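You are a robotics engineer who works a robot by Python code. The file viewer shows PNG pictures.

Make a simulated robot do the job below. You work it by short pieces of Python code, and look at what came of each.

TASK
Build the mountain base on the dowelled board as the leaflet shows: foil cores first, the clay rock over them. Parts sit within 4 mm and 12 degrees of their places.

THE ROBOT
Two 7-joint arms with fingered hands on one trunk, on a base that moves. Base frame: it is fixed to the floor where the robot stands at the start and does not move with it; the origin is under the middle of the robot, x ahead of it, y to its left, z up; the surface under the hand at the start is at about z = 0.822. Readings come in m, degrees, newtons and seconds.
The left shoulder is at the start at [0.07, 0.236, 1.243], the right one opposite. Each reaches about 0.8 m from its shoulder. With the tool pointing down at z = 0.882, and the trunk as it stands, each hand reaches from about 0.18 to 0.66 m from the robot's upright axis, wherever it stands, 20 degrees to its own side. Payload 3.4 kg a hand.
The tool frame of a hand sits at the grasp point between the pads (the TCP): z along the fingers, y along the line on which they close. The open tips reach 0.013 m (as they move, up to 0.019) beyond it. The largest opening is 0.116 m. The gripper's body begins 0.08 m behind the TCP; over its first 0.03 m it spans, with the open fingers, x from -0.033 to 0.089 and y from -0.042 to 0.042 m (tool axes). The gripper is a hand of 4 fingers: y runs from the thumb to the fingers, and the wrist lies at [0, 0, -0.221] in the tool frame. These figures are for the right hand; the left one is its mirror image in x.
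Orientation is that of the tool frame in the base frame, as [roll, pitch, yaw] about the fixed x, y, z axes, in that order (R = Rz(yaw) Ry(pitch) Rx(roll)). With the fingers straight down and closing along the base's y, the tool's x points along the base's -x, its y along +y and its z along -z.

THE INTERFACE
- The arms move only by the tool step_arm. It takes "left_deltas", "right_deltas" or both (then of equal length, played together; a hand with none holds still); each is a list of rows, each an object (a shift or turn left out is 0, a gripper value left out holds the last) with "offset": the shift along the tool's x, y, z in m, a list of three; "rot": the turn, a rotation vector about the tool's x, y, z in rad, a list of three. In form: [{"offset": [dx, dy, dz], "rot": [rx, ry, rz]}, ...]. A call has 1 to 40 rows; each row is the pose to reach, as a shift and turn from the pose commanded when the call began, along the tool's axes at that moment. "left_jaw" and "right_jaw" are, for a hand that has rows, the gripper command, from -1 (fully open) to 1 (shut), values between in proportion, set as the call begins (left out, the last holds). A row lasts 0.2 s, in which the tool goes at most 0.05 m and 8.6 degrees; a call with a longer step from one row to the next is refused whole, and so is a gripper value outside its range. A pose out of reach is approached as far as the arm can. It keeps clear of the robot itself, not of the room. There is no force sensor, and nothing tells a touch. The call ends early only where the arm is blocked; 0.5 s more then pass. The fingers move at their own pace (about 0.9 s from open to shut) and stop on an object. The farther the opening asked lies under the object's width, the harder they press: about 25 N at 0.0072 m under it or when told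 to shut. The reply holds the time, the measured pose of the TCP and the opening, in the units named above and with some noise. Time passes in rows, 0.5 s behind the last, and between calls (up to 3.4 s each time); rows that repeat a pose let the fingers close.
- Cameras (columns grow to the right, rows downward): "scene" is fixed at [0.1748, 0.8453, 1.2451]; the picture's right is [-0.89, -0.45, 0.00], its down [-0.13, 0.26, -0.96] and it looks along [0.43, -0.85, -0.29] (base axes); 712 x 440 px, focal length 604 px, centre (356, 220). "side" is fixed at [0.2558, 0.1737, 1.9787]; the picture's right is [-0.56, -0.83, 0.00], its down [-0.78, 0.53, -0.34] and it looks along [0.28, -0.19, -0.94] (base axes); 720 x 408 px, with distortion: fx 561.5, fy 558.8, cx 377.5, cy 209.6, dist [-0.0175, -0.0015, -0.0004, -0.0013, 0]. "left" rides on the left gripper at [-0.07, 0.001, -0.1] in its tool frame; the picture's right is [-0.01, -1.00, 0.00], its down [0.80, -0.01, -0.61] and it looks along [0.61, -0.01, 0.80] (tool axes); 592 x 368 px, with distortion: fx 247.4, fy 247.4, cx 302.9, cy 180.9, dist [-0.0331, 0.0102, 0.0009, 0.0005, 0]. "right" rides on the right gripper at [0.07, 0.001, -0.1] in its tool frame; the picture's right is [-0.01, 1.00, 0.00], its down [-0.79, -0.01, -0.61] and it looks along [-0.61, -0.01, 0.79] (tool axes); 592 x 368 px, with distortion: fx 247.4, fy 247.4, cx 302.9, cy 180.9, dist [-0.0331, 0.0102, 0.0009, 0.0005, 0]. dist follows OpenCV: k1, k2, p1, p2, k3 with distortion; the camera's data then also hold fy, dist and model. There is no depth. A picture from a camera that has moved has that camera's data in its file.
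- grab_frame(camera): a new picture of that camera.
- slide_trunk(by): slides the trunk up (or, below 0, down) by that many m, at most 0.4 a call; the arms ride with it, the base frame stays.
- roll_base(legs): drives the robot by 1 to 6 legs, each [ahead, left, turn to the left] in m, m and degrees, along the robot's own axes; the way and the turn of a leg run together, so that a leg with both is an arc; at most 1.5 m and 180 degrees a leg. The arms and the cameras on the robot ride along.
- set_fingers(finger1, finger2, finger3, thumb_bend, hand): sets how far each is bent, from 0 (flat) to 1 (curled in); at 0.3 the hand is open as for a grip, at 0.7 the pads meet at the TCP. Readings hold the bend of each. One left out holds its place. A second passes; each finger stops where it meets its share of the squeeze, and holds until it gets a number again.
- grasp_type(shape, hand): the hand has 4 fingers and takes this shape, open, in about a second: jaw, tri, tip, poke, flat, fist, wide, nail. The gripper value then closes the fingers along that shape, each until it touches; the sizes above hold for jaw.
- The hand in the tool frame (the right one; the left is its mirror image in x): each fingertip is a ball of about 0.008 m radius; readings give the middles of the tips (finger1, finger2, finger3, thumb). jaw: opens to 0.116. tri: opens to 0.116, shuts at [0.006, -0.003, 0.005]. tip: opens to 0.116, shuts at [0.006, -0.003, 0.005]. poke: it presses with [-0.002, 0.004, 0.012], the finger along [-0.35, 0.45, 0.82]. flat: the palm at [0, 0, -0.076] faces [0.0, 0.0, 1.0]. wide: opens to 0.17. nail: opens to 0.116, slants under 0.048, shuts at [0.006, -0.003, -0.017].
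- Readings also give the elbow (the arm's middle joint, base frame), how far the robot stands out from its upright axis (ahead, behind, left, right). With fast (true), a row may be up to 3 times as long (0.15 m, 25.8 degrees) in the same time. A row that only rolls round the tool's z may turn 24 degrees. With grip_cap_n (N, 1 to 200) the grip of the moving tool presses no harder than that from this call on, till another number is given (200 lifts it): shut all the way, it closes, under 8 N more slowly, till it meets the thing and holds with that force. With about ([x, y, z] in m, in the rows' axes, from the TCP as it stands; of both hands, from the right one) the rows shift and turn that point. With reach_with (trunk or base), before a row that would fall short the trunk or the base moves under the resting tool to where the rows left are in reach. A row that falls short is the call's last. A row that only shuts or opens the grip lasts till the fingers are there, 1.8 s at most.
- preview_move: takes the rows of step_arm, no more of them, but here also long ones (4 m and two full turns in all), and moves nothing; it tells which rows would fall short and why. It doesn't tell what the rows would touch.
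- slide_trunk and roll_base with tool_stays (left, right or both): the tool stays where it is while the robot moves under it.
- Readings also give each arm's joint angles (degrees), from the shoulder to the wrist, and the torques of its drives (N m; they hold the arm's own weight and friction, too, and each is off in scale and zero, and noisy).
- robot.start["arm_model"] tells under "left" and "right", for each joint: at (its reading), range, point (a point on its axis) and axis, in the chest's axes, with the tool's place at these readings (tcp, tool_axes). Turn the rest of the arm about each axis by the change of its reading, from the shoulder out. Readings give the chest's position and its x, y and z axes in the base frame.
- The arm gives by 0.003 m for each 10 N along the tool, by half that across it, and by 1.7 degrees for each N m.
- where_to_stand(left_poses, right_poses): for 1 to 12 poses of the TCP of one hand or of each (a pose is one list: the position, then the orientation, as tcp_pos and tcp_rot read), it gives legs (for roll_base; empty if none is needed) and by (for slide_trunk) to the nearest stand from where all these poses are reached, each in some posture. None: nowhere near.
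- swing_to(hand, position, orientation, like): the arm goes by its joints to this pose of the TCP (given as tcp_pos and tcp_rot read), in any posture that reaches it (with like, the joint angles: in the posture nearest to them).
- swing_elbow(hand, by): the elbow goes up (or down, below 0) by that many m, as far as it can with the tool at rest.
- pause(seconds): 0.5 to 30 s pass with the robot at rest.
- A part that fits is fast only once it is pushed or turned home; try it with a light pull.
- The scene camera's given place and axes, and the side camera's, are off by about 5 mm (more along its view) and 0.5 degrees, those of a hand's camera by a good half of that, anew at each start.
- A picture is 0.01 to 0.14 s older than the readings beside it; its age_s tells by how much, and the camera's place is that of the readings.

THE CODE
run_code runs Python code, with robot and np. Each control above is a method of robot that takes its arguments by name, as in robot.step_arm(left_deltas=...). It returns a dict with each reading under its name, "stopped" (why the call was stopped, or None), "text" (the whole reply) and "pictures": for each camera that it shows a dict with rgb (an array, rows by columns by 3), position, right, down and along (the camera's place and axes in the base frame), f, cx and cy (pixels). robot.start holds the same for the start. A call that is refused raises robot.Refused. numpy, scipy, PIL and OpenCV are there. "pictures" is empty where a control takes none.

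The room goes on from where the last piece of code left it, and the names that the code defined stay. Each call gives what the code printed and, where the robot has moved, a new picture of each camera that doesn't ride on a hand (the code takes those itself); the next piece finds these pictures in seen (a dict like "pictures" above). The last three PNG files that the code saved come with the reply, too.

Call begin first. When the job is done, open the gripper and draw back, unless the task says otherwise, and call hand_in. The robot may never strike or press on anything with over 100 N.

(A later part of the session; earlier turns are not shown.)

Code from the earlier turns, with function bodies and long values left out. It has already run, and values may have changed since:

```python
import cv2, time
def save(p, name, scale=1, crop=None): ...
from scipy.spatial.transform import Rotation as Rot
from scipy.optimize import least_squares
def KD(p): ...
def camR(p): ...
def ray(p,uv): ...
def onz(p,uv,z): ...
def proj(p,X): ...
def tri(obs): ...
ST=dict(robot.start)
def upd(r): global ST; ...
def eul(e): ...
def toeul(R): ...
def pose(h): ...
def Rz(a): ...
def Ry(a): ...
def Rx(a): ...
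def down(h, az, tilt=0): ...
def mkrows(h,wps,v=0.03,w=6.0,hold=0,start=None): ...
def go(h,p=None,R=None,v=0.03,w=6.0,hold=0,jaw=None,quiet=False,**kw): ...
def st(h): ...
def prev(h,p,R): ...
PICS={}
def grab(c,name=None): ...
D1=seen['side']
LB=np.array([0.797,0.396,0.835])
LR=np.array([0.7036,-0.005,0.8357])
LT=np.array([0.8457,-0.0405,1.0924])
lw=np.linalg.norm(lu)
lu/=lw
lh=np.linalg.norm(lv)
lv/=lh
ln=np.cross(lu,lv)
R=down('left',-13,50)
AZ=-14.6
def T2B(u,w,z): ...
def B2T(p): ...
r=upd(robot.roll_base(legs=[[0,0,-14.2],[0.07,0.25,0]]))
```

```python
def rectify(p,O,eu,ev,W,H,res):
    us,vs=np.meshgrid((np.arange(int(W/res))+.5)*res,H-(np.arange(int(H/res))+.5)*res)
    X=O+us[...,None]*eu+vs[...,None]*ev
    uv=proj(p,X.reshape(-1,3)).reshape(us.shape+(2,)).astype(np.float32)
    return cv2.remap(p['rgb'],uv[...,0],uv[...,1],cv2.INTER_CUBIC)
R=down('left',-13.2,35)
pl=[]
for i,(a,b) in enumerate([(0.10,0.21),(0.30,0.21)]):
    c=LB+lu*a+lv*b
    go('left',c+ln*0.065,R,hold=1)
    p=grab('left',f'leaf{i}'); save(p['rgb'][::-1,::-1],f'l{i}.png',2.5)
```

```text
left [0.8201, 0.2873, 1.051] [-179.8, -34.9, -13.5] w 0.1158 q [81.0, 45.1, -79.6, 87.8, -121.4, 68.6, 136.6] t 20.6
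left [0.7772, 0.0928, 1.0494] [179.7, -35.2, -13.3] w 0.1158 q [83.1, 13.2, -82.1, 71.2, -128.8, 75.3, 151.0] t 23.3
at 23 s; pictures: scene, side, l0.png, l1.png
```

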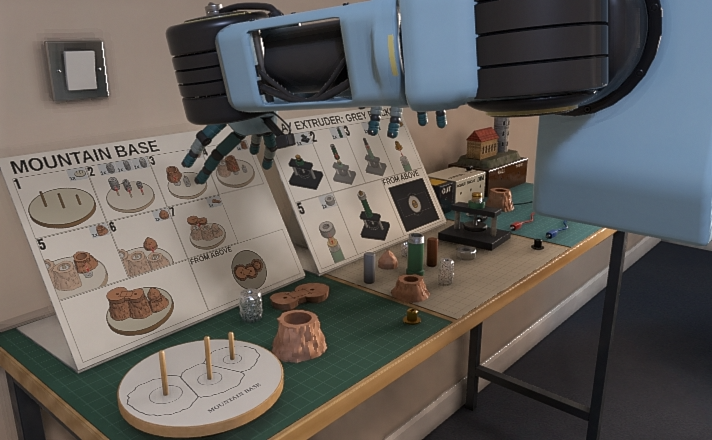

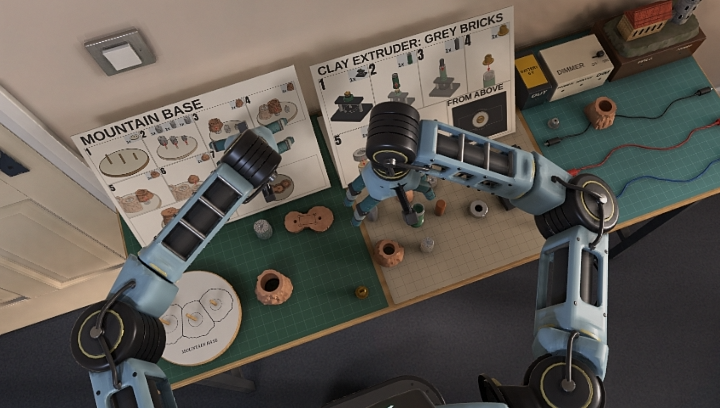

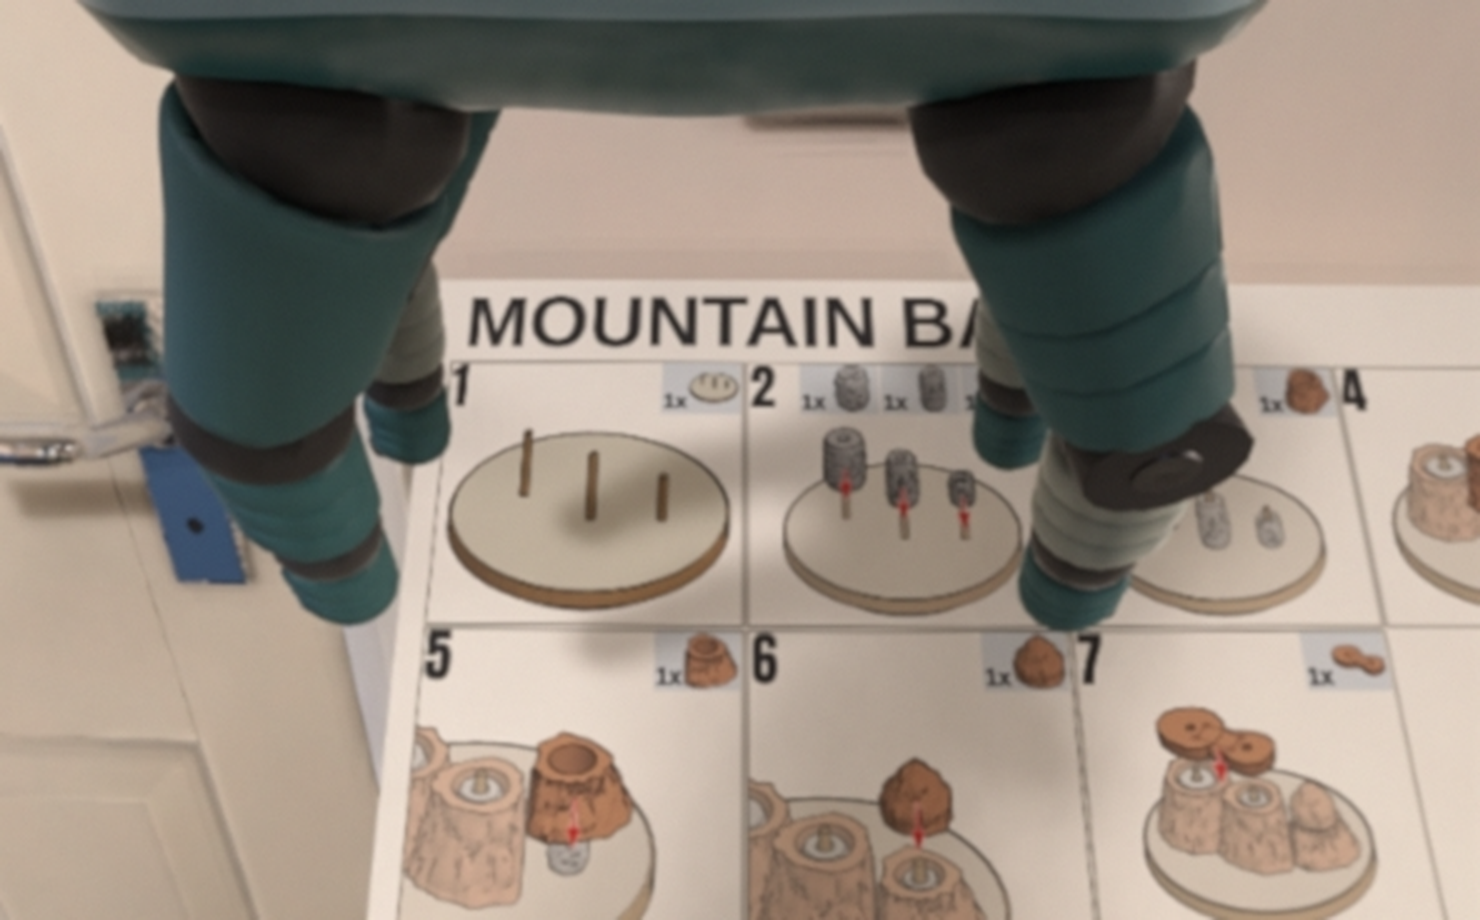

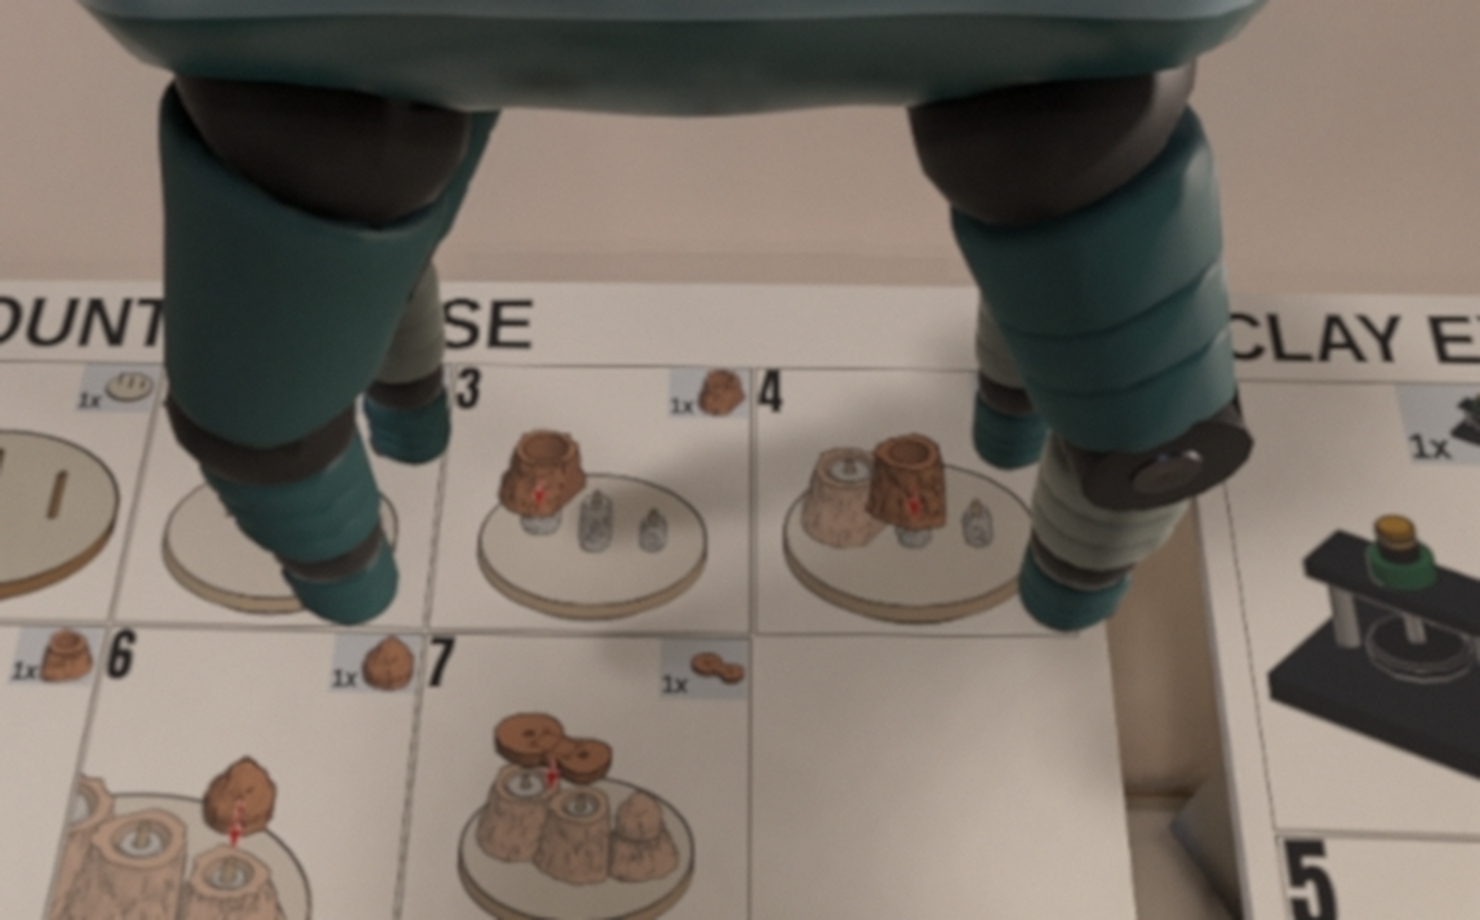

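```python
for i,(a,b) in enumerate([(0.30,0.115),(0.11,0.13)]):
    c=LB+lu*a+lv*b
    go('left',c+ln*0.055,R,hold=1)
    p=grab('left',f'leaf{i+2}'); save(p['rgb'][::-1,::-1],f'l{i}.png',2.5)
```

```text
left [0.7392, 0.1016, 0.9631] [179.9, -35.1, -12.8] w 0.1158 q [76.4, 17.0, -89.3, 80.7, -136.0, 71.5, 162.6] t 24.7
left [0.7863, 0.2853, 0.9764] [-179.8, -35.0, -13.0] w 0.1158 q [76.4, 48.0, -87.3, 95.2, -129.1, 62.1, 147.7] t 27.4
at 27 s; pictures: scene, side, l0.png, l1.png
```

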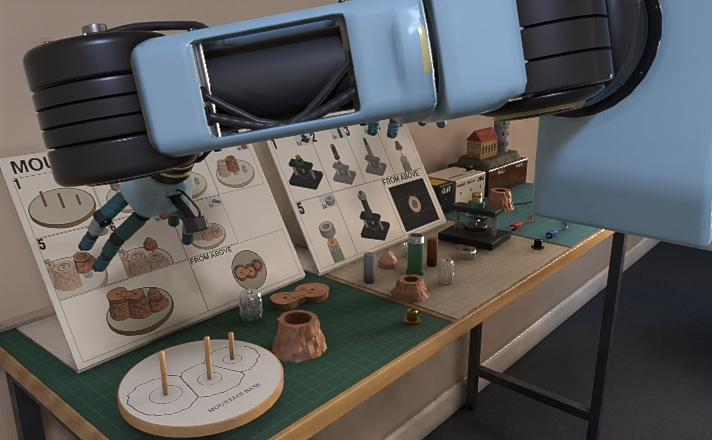

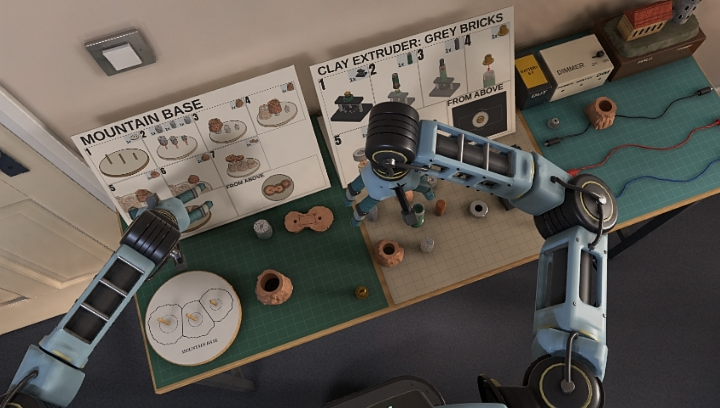

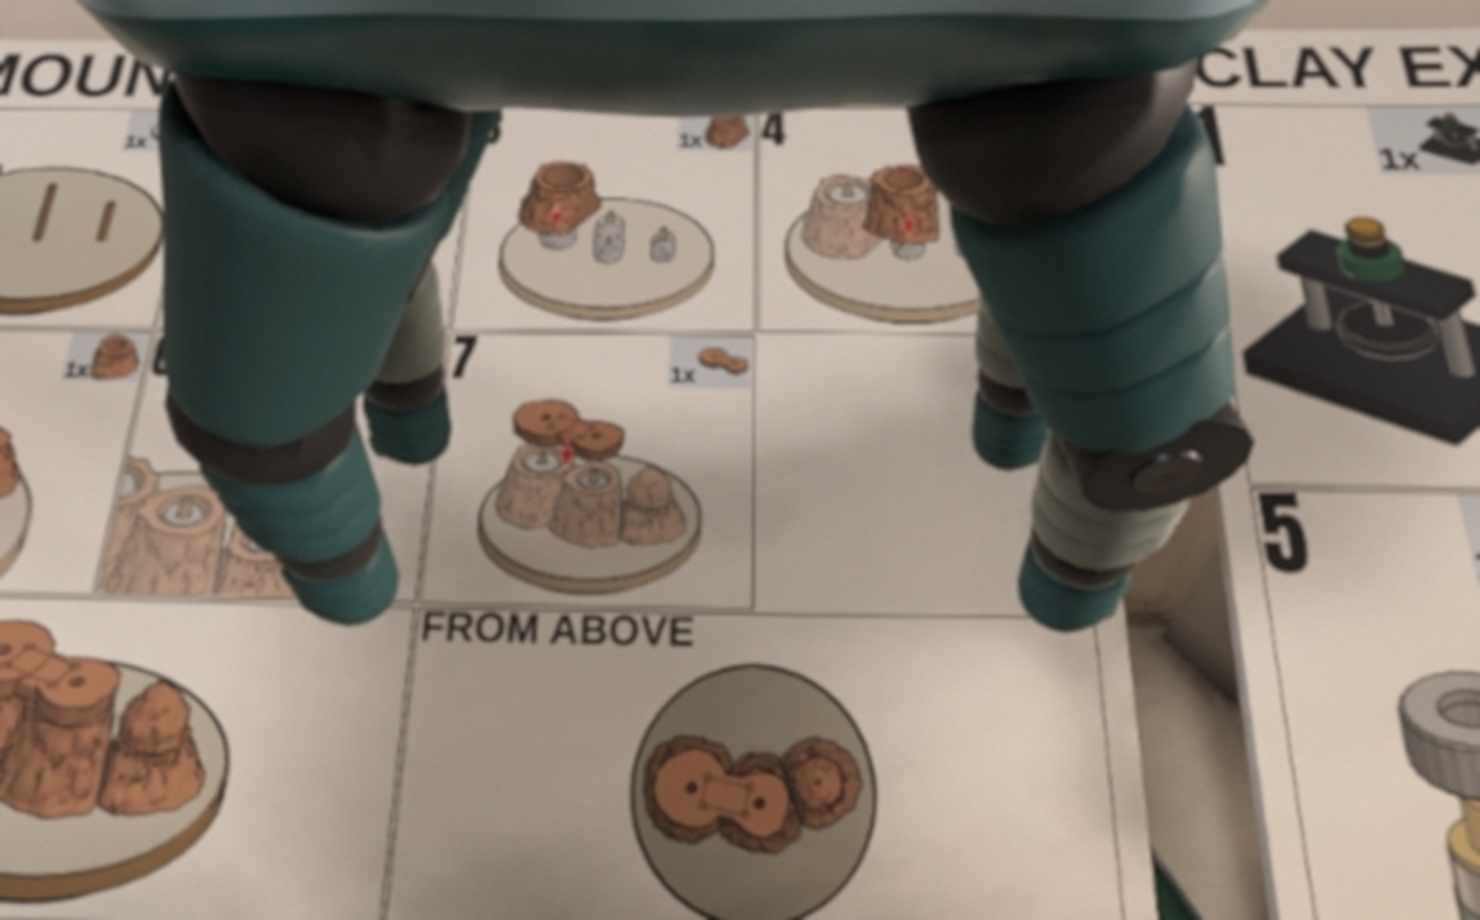

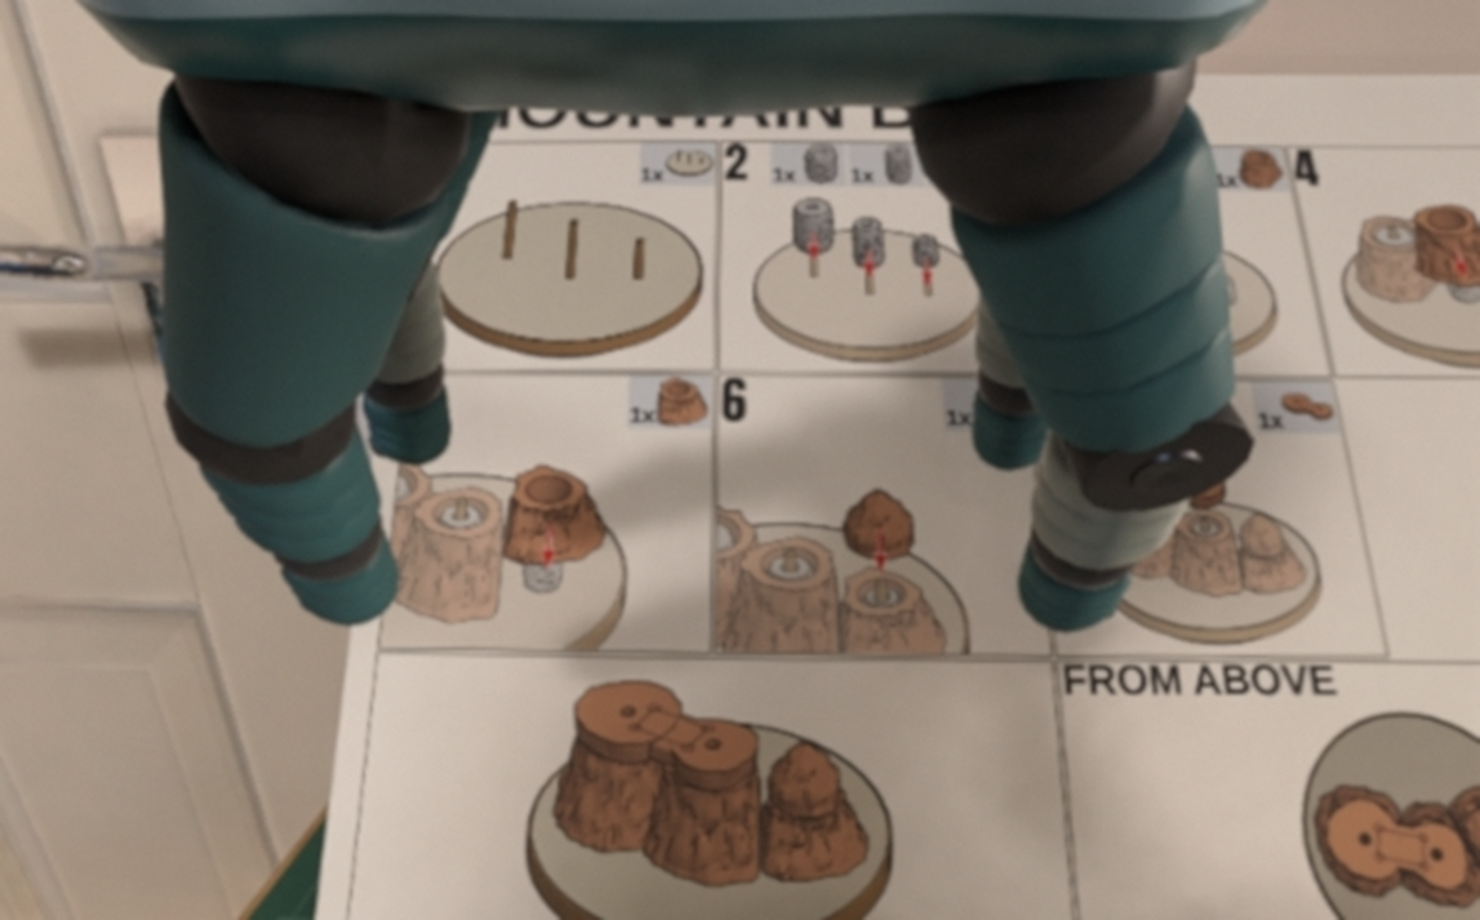

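```python
go('left',T2B(0.60,0.50,1.12),down('left',AZ,35))
go('left',T2B(0.50,0.70,1.22),down('left',AZ-20,35))
P=[]
for i in range(8):
    r=upd(robot.pause(seconds=0.5)); P.append(r['right_tcp_pos']+r['right_tcp_rot']+r['right_joint angles'])
P=np.array(P,float);P[:,3]%=360;print(P)
go('right',T2B(0.50,0.25,1.08),down('right',AZ+30,0))
p=grab('right'); save(p,'r.png',2)
```

```text
left [0.7073, 0.3328, 1.1207] [179.9, -34.6, -14.8] w 0.1158 q [89.4, 66.1, -78.4, 119.8, -112.6, 78.5, 143.8] t 29.2
left [0.6595, 0.5524, 1.2193] [179.9, -35.4, -34.5] w 0.1158 q [94.0, 100.6, -64.7, 108.1, -74.6, 83.0, 80.4] t 31.6
[[  0.5256  -0.0383   1.1103 180.2     -0.1    165.8     76.5     39.     -58.2    105.8    -94.4    115.     152.9   ]
 [  0.5256  -0.0383   1.1103 180.2     -0.1    165.8     76.5     39.     -58.2    105.8    -94.4    115.     152.9   ]
 [  0.5256  -0.0384   1.1103 180.2     -0.1    165.8     76.5     39.     -58.2    105.8    -94.4    115.     152.9   ]
 [  0.5256  -0.0384   1.1103 180.2     -0.1    165.8     76.5     39.     -58.2    105.8    -94.4    115.     152.9   ]
 [  0.5256  -0.0384   1.1103 180.2     -0.1    165.8     76.5     39.     -58.2    105.8    -94.4    115.     152.9   ]
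 [  0.5256  -0.0384   1.1103 180.2     -0.1    165.8     76.5     39.     -58.2    105.8    -94.4    115.     152.9   ]
 [  0.5256  -0.0384   1.1103 180.2     -0.1    165.8     76.5     39.     -58.2    105.8    -94.4    115.     152.9   ]
 [  0.5256  -0.0384   1.1103 180.2     -0.1    165.8     76.5     39.     -58.2    105.8    -94.4    115.     152.9   ]]
right [0.5446, 0.117, 1.0817] [179.6, -0.1, -164.5] w 0.1157 q [91.2, 17.6, -80.8, 95.5, -87.8, 99.0, 138.5] t 38.1
at 38 s; pictures: scene, side, r.png
```

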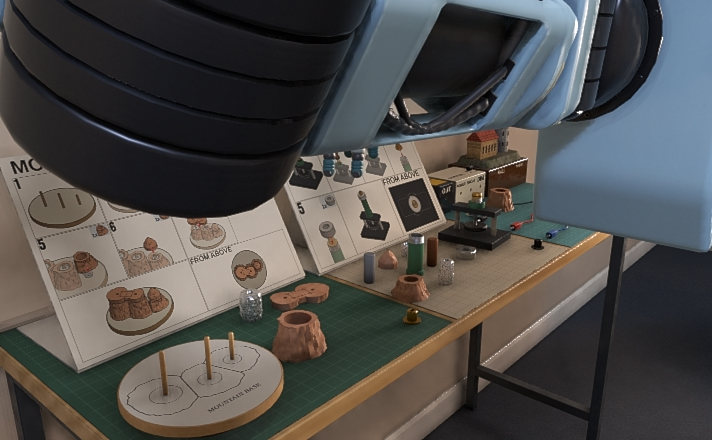

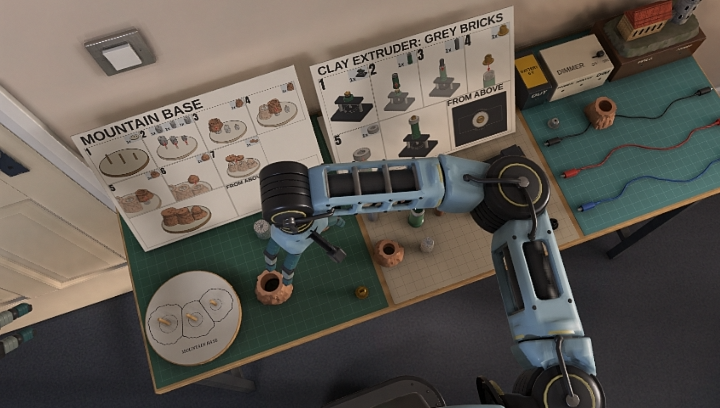

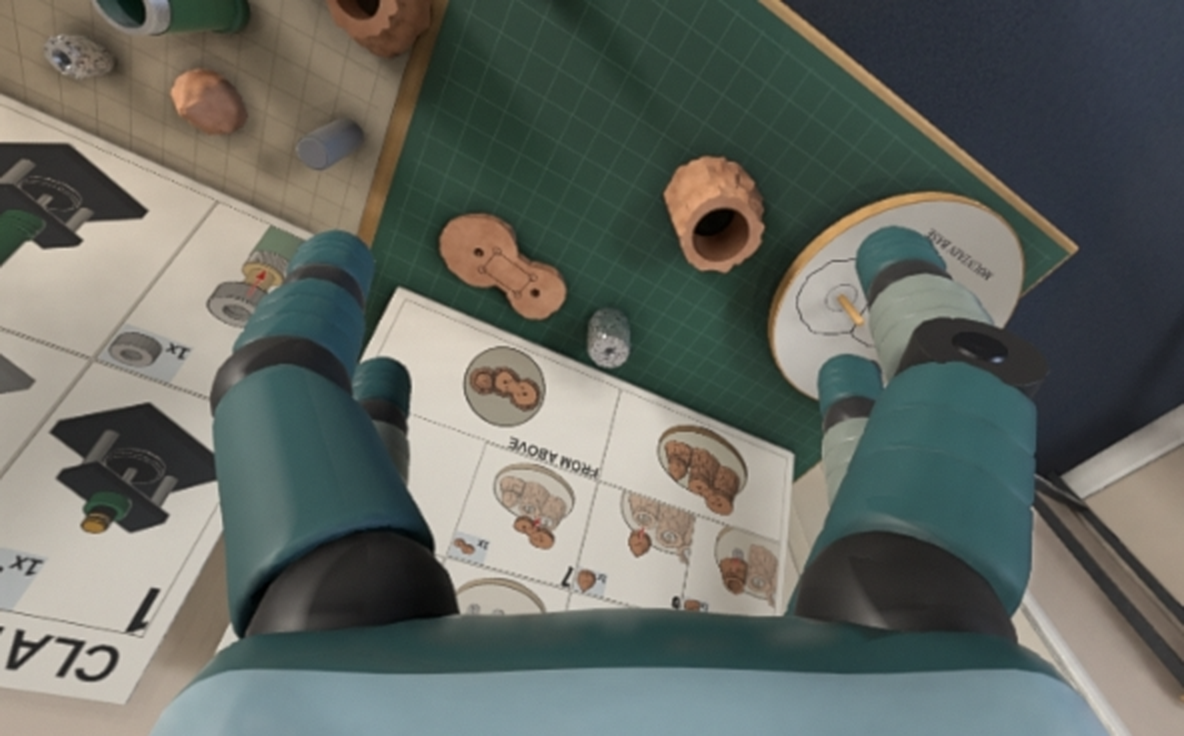

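```python
go('left',T2B(0.50,0.55,1.20),down('left',AZ-20,25))
go('right',T2B(0.48,0.15,1.12),down('right',AZ+40,0))
r=upd(robot.roll_base(legs=[[0.005,0.11,0],[0,0,19]]))
print(r['text'])
x,y,hd=r['robot x, y, heading'];print(B2T([x,y,0]),hd-AZ,B2T(r['left_elbow']))
```

```text
left [0.6229, 0.4071, 1.2007] [-179.8, -24.9, -34.7] w 0.1158 q [92.8, 81.5, -62.1, 122.8, -82.5, 92.4, 112.5] t 40.5
right [0.503, 0.0217, 1.1187] [-179.9, 0.2, -154.8] w 0.1157 q [95.8, 37.8, -79.0, 110.5, -80.6, 101.8, 124.9] t 41.9
time: 44.5
left_tcp_pos: [0.5686, 0.6622, 1.2006]
left_tcp_rot: [-179.7, -24.9, -15.6]
left_width: 0.1158
left_shape: jaw
left_bend: [0.3, 0.3, 0.3, 0.3]
left_fingertips: [[-0.019, 0.0656, 0.0046], [0.0185, 0.0662, 0.0051], [0.0185, -0.0654, 0.0052], [-0.0189, -0.0661, 0.0055]]
left_joint angles: [98.4, 81.5, -67.5, 122.4, -81.7, 92.1, 112.4]
left_joint torques: [5.92, -0.67, 6.42, -1.24, -0.19, -0.24, -0.21]
left_elbow: [0.2498, 0.8394, 1.2639]
right_tcp_pos: [0.5795, 0.2601, 1.119]
right_tcp_rot: [179.9, 0.1, -135.8]
right_width: 0.1157
right_shape: jaw
right_bend: [0.3, 0.3, 0.3, 0.3]
right_fingertips: [[0.0188, 0.0652, 0.0045], [-0.0185, 0.0661, 0.0059], [-0.0198, -0.0663, 0.0049], [0.0186, -0.0654, 0.0047]]
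right_joint angles: [95.8, 37.7, -79.1, 110.5, -80.6, 101.8, 125.0]
right_joint torques: [12.95, 0.51, 8.47, 0.06, -0.12, 0.06, -0.06]
right_elbow: [0.4941, -0.0255, 1.2718]
trunk travel left (down, up): [-0.751, 0.189]
robot x, y, heading: [0.1622, 0.3255, 4.8]
stands out: [0.488, 0.263, 0.57, 0.445]
chest position: [0.1624, 0.3295, 1.2443]
chest axes: [[0.9963, 0.0858, -0.0024], [-0.0858, 0.9963, -0.0004], [0.0023, 0.0006, 1.0]]
[0.0749 0.3559 0.    ] 19.4 [0.0301 0.8753 1.2639]
at 44 s; pictures: scene, side
```

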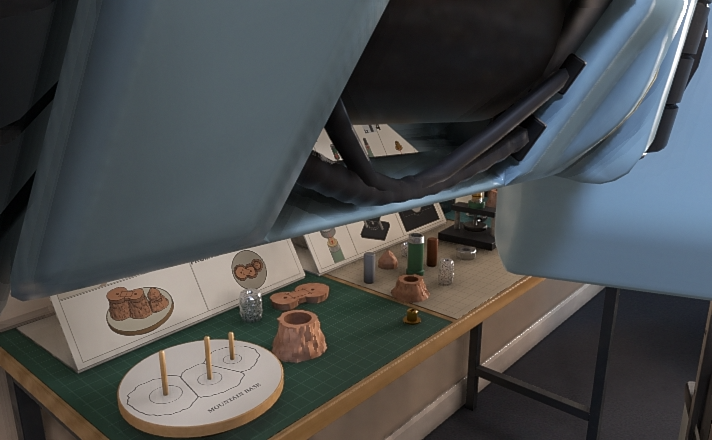

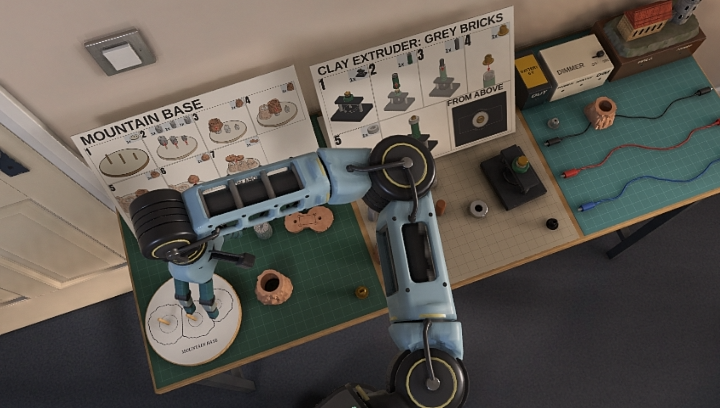

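```python
def Tm(p,R):
    T=np.eye(4);T[:3,:3]=R;T[:3,3]=p;return T
CH={'left':None,'right':None}
def chain_reset(h=None):
    for k in ([h] if h else ['left','right']):
        CH[k]={'D':np.eye(4),'obs':[(np.eye(4),Tm(*pose(k)))]}
def cmd(h):
    c=CH[h]; obs=c['obs'][-16:]
    T0=obs[-1][1]@np.linalg.inv(obs[-1][0])@c['D']
    rel=[np.linalg.inv(c['D'])@D for D,M in obs]
    def mk(x): return Tm(T0[:3,3]+x[:3],Rot.from_rotvec(x[3:]).as_matrix()@T0[:3,:3])
    def f(x):
        T=mk(x);o=[]
        for Dr,(D,M) in zip(rel,obs):
            E=T@Dr
            o+=list((E[:3,3]-M[:3,3])/0.0008)+list(Rot.from_matrix(E[:3,:3]@M[:3,:3].T).as_rotvec()/np.radians(0.25))
        return np.array(o)
    T=mk(least_squares(f,np.zeros(6),x_scale=1e-3).x)
    return T[:3,3],T[:3,:3]
HIST=[]
def path(h,wps,v=0.03,w=6.0,hold=0,jaw=None,quiet=False,free=True,**kw):
    start=cmd(h)
    rows=mkrows(h,wps,v,w,hold,start)
    Tprev=np.eye(4)
    for i in range(0,len(rows),40):
        ch=rows[i:i+40]; Ti=np.linalg.inv(Tprev); out=[]
        for rw in ch:
            T=Ti@Tm(rw['offset'],Rot.from_rotvec(rw['rot']).as_matrix())
            out.append({'offset':T[:3,3].tolist(),'rot':Rot.from_matrix(T[:3,:3]).as_rotvec().tolist()})
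        a={h+'_deltas':out}
        if jaw is not None and i==0: a[h+'_jaw']=jaw
        r=upd(robot.step_arm(**a,**kw))
        Tprev=Tprev@T
        odd=[l for l in r['text'].split('\n') if ':' not in l or any(s in l for s in('reach','short','block','back'))]
        if odd or r.get('stopped'):
            print('!!',odd); chain_reset(h); break
        CH[h]['D']=CH[h]['D']@T
        if free: CH[h]['obs'].append((CH[h]['D'].copy(),Tm(*pose(h))))
    pc,Rc=cmd(h);pm,Rm=pose(h)
    HIST.append((h,pc,Rc,pm,Rm,ST['time']))
    if not quiet:
        print(h,'T',B2T(pm),'meas-cmd mm',np.round(B2T(pm-pc)*1e3,1),'deg',np.round(B2T(np.degrees(Rot.from_matrix(Rm@Rc.T).as_rotvec())),1),'w',ST[h+'_width'],'q',ST[h+'_joint angles'],'t',ST['time'])
    return r
def go(h,p=None,R=None,**kw): return path(h,[(p,R)],**kw)
def grab(c,name=None):
    p=robot.grab_frame(camera=c)['pictures'][c]
    if c in('left','right'): p['tcp']=pose(c);p['cmd']=cmd(c);p['tips']=np.array(ST[c+'_fingertips']);p['hand']=c
    if name: PICS[name]=p
    return p
def RT(az,tilt=0,h='right'): return down(h,AZ+az,tilt)
chain_reset()
go('left',T2B(0.58,0.80,1.22),RT(0,25,'left'))
print(B2T(ST['left_elbow']))
go('right',T2B(0.54,0.47,1.00),RT(90),hold=1)
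p=grab('right','b0');save(p,'r0.png',2)
print(p['tcp'][1].T@(p['position']-p['tcp'][0]),p['tcp'][1].T@camR(p))
go('right',T2B(0.54,0.47,0.96),RT(90,-20),hold=1)
p=grab('right','b1');save(p,'r1.png',2)
print(p['tcp'][1].T@(p['position']-p['tcp'][0]),p['tcp'][1].T@camR(p))
```

```text
left T [0.5786 0.8008 1.2196] meas-cmd mm [-0.7  0.4 -0.2] deg [ 0.  -0.  -0.2] w 0.1158 q [99.4, 42.4, -71.5, 73.3, -95.5, 91.1, 101.1] t 47.2
[0.2054 0.8334 1.2894]
right T [0.5412 0.4701 0.9993] meas-cmd mm [ 0.7  0.2 -0.2] deg [-0.2  0.2  0. ] w 0.1157 q [85.2, 23.4, -88.0, 90.4, -94.3, 90.4, 86.5] t 48.9
[ 0.0694  0.0015 -0.0994] [[-0.0101 -0.7959 -0.6053]
 [ 0.9999 -0.0079 -0.0063]
 [ 0.0002 -0.6054  0.796 ]]
right T [0.5393 0.4715 0.9602] meas-cmd mm [-0.5  0.9  0.1] deg [-0.  -0.1 -0.1] w 0.1157 q [84.4, 6.3, -96.3, 70.1, -95.2, 101.4, 84.0] t 50.2
[ 0.0709  0.0008 -0.0991] [[-0.0093 -0.7956 -0.6058]
 [ 1.     -0.0069 -0.0064]
 [ 0.0009 -0.6058  0.7956]]
at 50 s; pictures: scene, side, r0.png, r1.png
```

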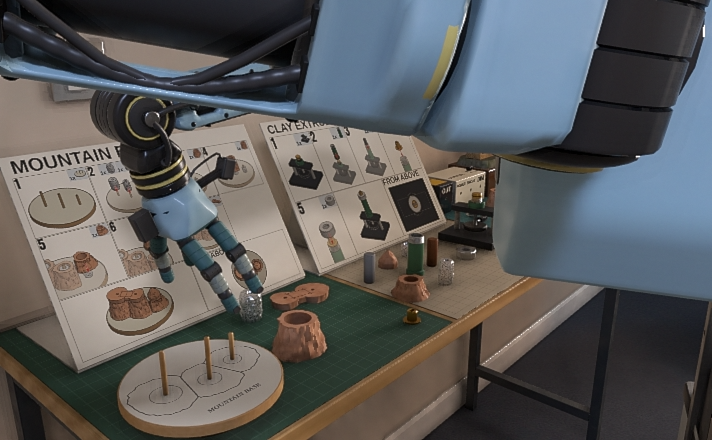

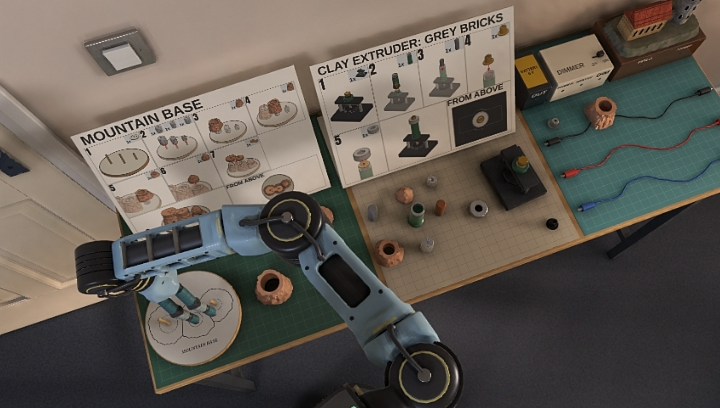

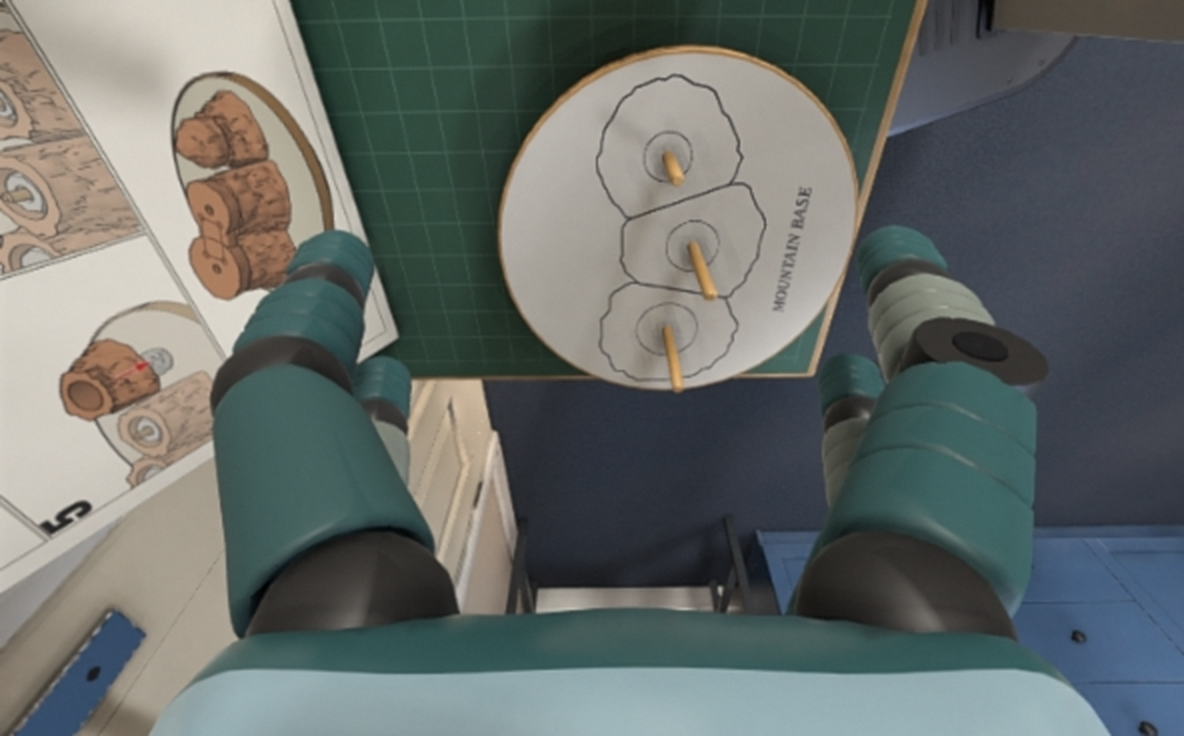

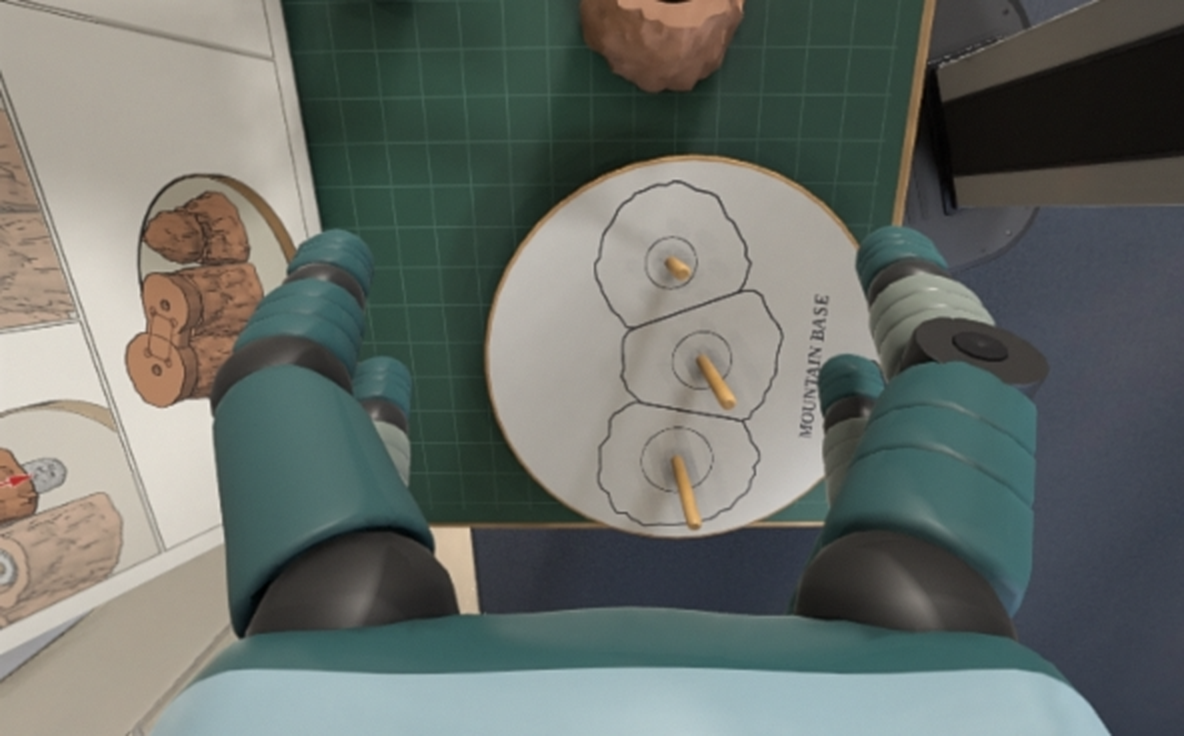

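```python
views=[(0.505,0.485,0.95,90,-10),(0.505,0.50,0.97,120,0),(0.50,0.49,0.97,150,0),(0.49,0.485,0.97,180,0),(0.50,0.47,0.97,215,0),(0.505,0.46,0.97,255,0),(0.505,0.43,0.96,270,10),(0.47,0.46,1.02,180,-10),(0.51,0.44,0.95,90,10),(0.51,0.47,0.96,60,0),(0.51,0.48,0.96,30,0),(0.505,0.485,0.94,90,0)]
ims=[]
for i,(u,w,z,az,ti) in enumerate(views):
    r=go('right',T2B(u,w,z),RT(az,ti),hold=1,w=8)
    p=grab('right',f'b{i+2}');ims.append(p['rgb'])
    pc,Rc=p['cmd'];print('    cam in cmd',Rc.T@(p['position']-pc),'in meas',p['tcp'][1].T@(p['position']-p['tcp'][0]))
def sheet(ims,nc,name,scale=1):
    while len(ims)%nc: ims=ims+[np.zeros_like(ims[0])]
    save(np.vstack([np.hstack(ims[i:i+nc]) for i in range(0,len(ims),nc)]),name,scale)
sheet(ims,3,'sheet.png')
for i in range(3):
    p=grab('right');print(p['position'],p['along'])
```

```text
right T [0.504  0.4851 0.95  ] meas-cmd mm [-0.8  0.1  0. ] deg [-0.1 -0.4 -0. ] w 0.1157 q [82.4, 12.5, -94.2, 84.5, -97.1, 93.5, 92.3] t 51.0
    cam in cmd [ 0.0705  0.0022 -0.0985] in meas [ 0.0707  0.0006 -0.0983]
right T [0.5042 0.4989 0.9701] meas-cmd mm [-0.6 -0.9  0.1] deg [ 0.1 -0.1  0.2] w 0.1157 q [83.2, 18.0, -91.0, 91.1, -96.9, 86.8, 62.6] t 52.4
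    cam in cmd [ 0.0709  0.0002 -0.1009] in meas [ 0.0705 -0.0006 -0.1008]
right T [0.5011 0.4901 0.9695] meas-cmd mm [ 0.9  0.1 -0.4] deg [ 0.   0.  -0.1] w 0.1157 q [83.7, 20.0, -91.9, 94.1, -96.3, 86.4, 34.0] t 53.9
    cam in cmd [ 0.0697  0.0014 -0.0999] in meas [ 0.0689  0.0018 -0.1003]
right T [0.489  0.4839 0.9681] meas-cmd mm [-0.8 -0.9 -1.6] deg [-0.3  0.1  0.2] w 0.1157 q [84.3, 20.8, -92.8, 97.1, -96.1, 86.1, 5.9] t 55.2
    cam in cmd [ 0.0693 -0.0002 -0.0994] in meas [ 0.07   -0.0004 -0.1011]
right T [0.4998 0.4705 0.9699] meas-cmd mm [-0.1  0.4 -0.1] deg [ 0.1 -0.1  0.1] w 0.1157 q [85.0, 24.2, -93.4, 98.7, -95.7, 85.1, -30.7] t 56.7
    cam in cmd [ 0.0698  0.0012 -0.1   ] in meas [ 0.0699  0.0018 -0.0999]
right T [0.5043 0.4605 0.9705] meas-cmd mm [-0.6  0.4  0.4] deg [-0.1  0.   0.1] w 0.1157 q [85.7, 26.1, -94.1, 99.5, -94.9, 84.8, -71.8] t 58.2
    cam in cmd [ 0.0691  0.0011 -0.1003] in meas [ 0.0687  0.0019 -0.0999]
right T [0.5049 0.4305 0.9598] meas-cmd mm [-0.1  0.4 -0.2] deg [-0.1 -0.1  0. ] w 0.1157 q [86.7, 23.8, -97.6, 97.4, -93.7, 91.6, -86.6] t 59.5
    cam in cmd [ 0.0697 -0.0013 -0.1006] in meas [ 0.0691 -0.0011 -0.1008]
right T [0.4702 0.4606 1.0197] meas-cmd mm [ 0.2  0.5 -0.3] deg [ 0.1 -0.2  0.1] w 0.1157 q [91.4, 25.2, -92.5, 113.4, -99.5, 90.7, 17.8] t 62.5
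    cam in cmd [ 0.0688 -0.0004 -0.1004] in meas [ 0.0689  0.0001 -0.1005]
right T [0.509  0.44   0.9503] meas-cmd mm [-0.9  0.   0.3] deg [ 0.  -0.  -0.3] w 0.1157 q [75.6, 37.9, -87.6, 108.3, -103.0, 77.4, 90.3] t 65.4
    cam in cmd [ 0.0697  0.0007 -0.0994] in meas [ 0.0698 -0.0006 -0.0991]
right T [0.5102 0.4699 0.9608] meas-cmd mm [ 0.2 -0.1  0.7] deg [-0.   0.1 -0.2] w 0.1157 q [79.5, 23.8, -88.4, 95.9, -99.8, 88.4, 121.8] t 66.9
    cam in cmd [ 0.0701  0.0007 -0.1013] in meas [ 0.0702  0.0009 -0.1005]
right T [0.5106 0.4798 0.9602] meas-cmd mm [ 0.6 -0.2  0.2] deg [ 0.  -0.1  0. ] w 0.1157 q [78.2, 21.9, -86.9, 94.2, -101.3, 89.4, 151.6] t 68.2
    cam in cmd [ 0.0711  0.0013 -0.0998] in meas [ 0.0713  0.0018 -0.0997]
right T [0.5047 0.4841 0.941 ] meas-cmd mm [-0.3 -0.8  0.9] deg [-0.4  0.1  0.2] w 0.1157 q [78.7, 20.5, -91.0, 92.8, -100.9, 85.9, 92.3] t 70.3
    cam in cmd [ 0.0712  0.0007 -0.0994] in meas [ 0.0711  0.0008 -0.098 ]
[0.5923 0.2733 1.0395] [ 0.1561  0.5819 -0.7982]
[0.5923 0.2733 1.0395] [ 0.1561  0.5819 -0.7982]
[0.5923 0.2733 1.0395] [ 0.1561  0.5819 -0.7982]
at 70 s; pictures: scene, side, sheet.png
```

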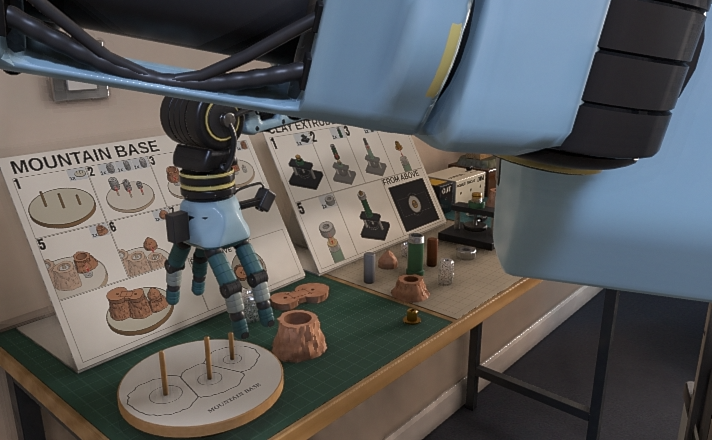

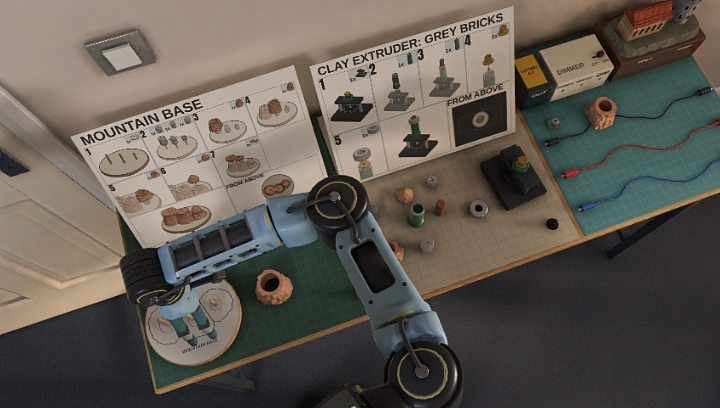

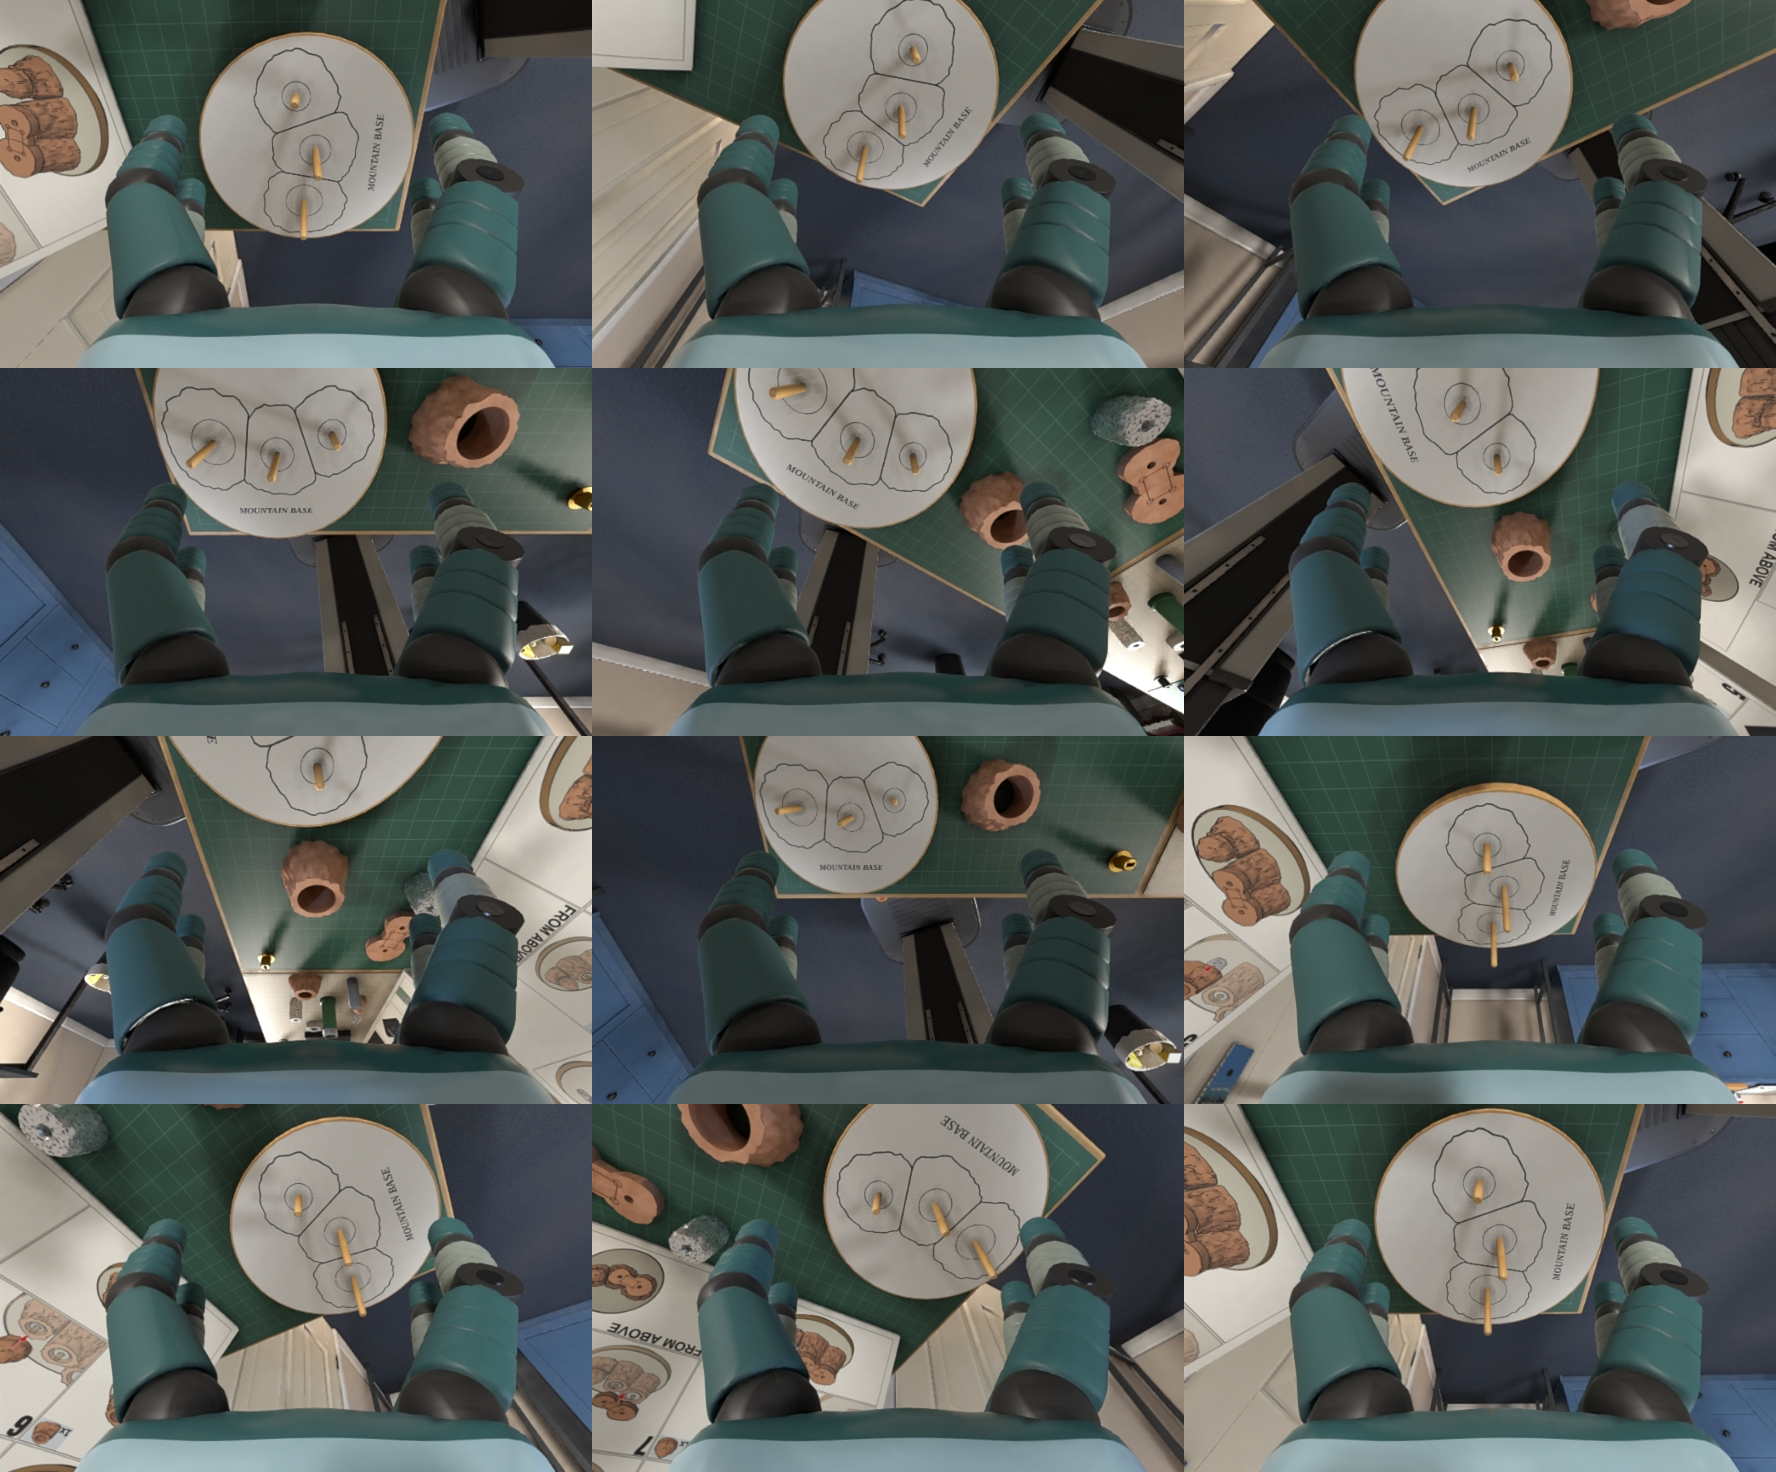

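```python
Rn=np.array([[-0.0097,-0.7958,-0.6055],[0.9999,-0.0074,-0.0063],[0.0005,-0.6056,0.7958]]);u_,s_,vt_=np.linalg.svd(Rn);Rn=u_@vt_
HE={'right':Tm([0.07,0.001,-0.1],Rn)}
pl=PICS['leaf0'];HE['left']=Tm([-0.07,0.001,-0.1],pl['tcp'][1].T@camR(pl))
RB2T=Rz(-AZ)
def toT(p,R): return Tm(RB2T@p,RB2T@R)
def tcpT(p):
    # best guess of the tool pose (table frame) for a picture
    return toT(*p['cmd'])
def camfrom(p,Tc):
    q=dict(p);q['position']=Tc[:3,3].copy();q['right'],q['down'],q['along']=Tc[:3,0].copy(),Tc[:3,1].copy(),Tc[:3,2].copy();return q
def C(p):
    if isinstance(p,str): p=PICS[p]
    if 'Tc' in p: return camfrom(p,p['Tc'])
    if 'hand' in p: return camfrom(p,tcpT(p)@HE[p['hand']])
    return camfrom(p,toT(np.array(p['position']),camR(p)))
# top view: image right = -w, image up = +u
def topgrid(c,half,res,z):
    n=int(round(2*half/res));a=(np.arange(n)+.5)*res-half
    W,U=np.meshgrid(c[1]-a,c[0]-a)
    return np.stack([U,W,np.full_like(U,z)],-1)
def top(q,c,half,res,z,img=None):
    X=topgrid(c,half,res,z)
    uv=proj(q,X.reshape(-1,3)).reshape(X.shape[:2]+(2,)).astype(np.float32)
    dep=(X-q['position'])@q['along']; uv[dep<0.02]=-10
    return cv2.remap(q['rgb'] if img is None else img,uv[...,0],uv[...,1],cv2.INTER_CUBIC)
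def px2T(c,half,res,ij): return np.array([c[0]+half-(ij[1]+.5)*res,c[1]+half-(ij[0]+.5)*res])
def T2px(c,half,res,P):
    P=np.array(P);return np.stack([(c[1]+half-P[...,1])/res-.5,(c[0]+half-P[...,0])/res-.5],-1)
BC=np.array([0.503,0.487]);ZB=0.836
names=[f'b{i}' for i in range(14)]
sheet([top(C(n),BC,0.11,0.0005,ZB) for n in names[:12]],4,'sheet.png')
```

```text
at 70 s; pictures: sheet.png
```

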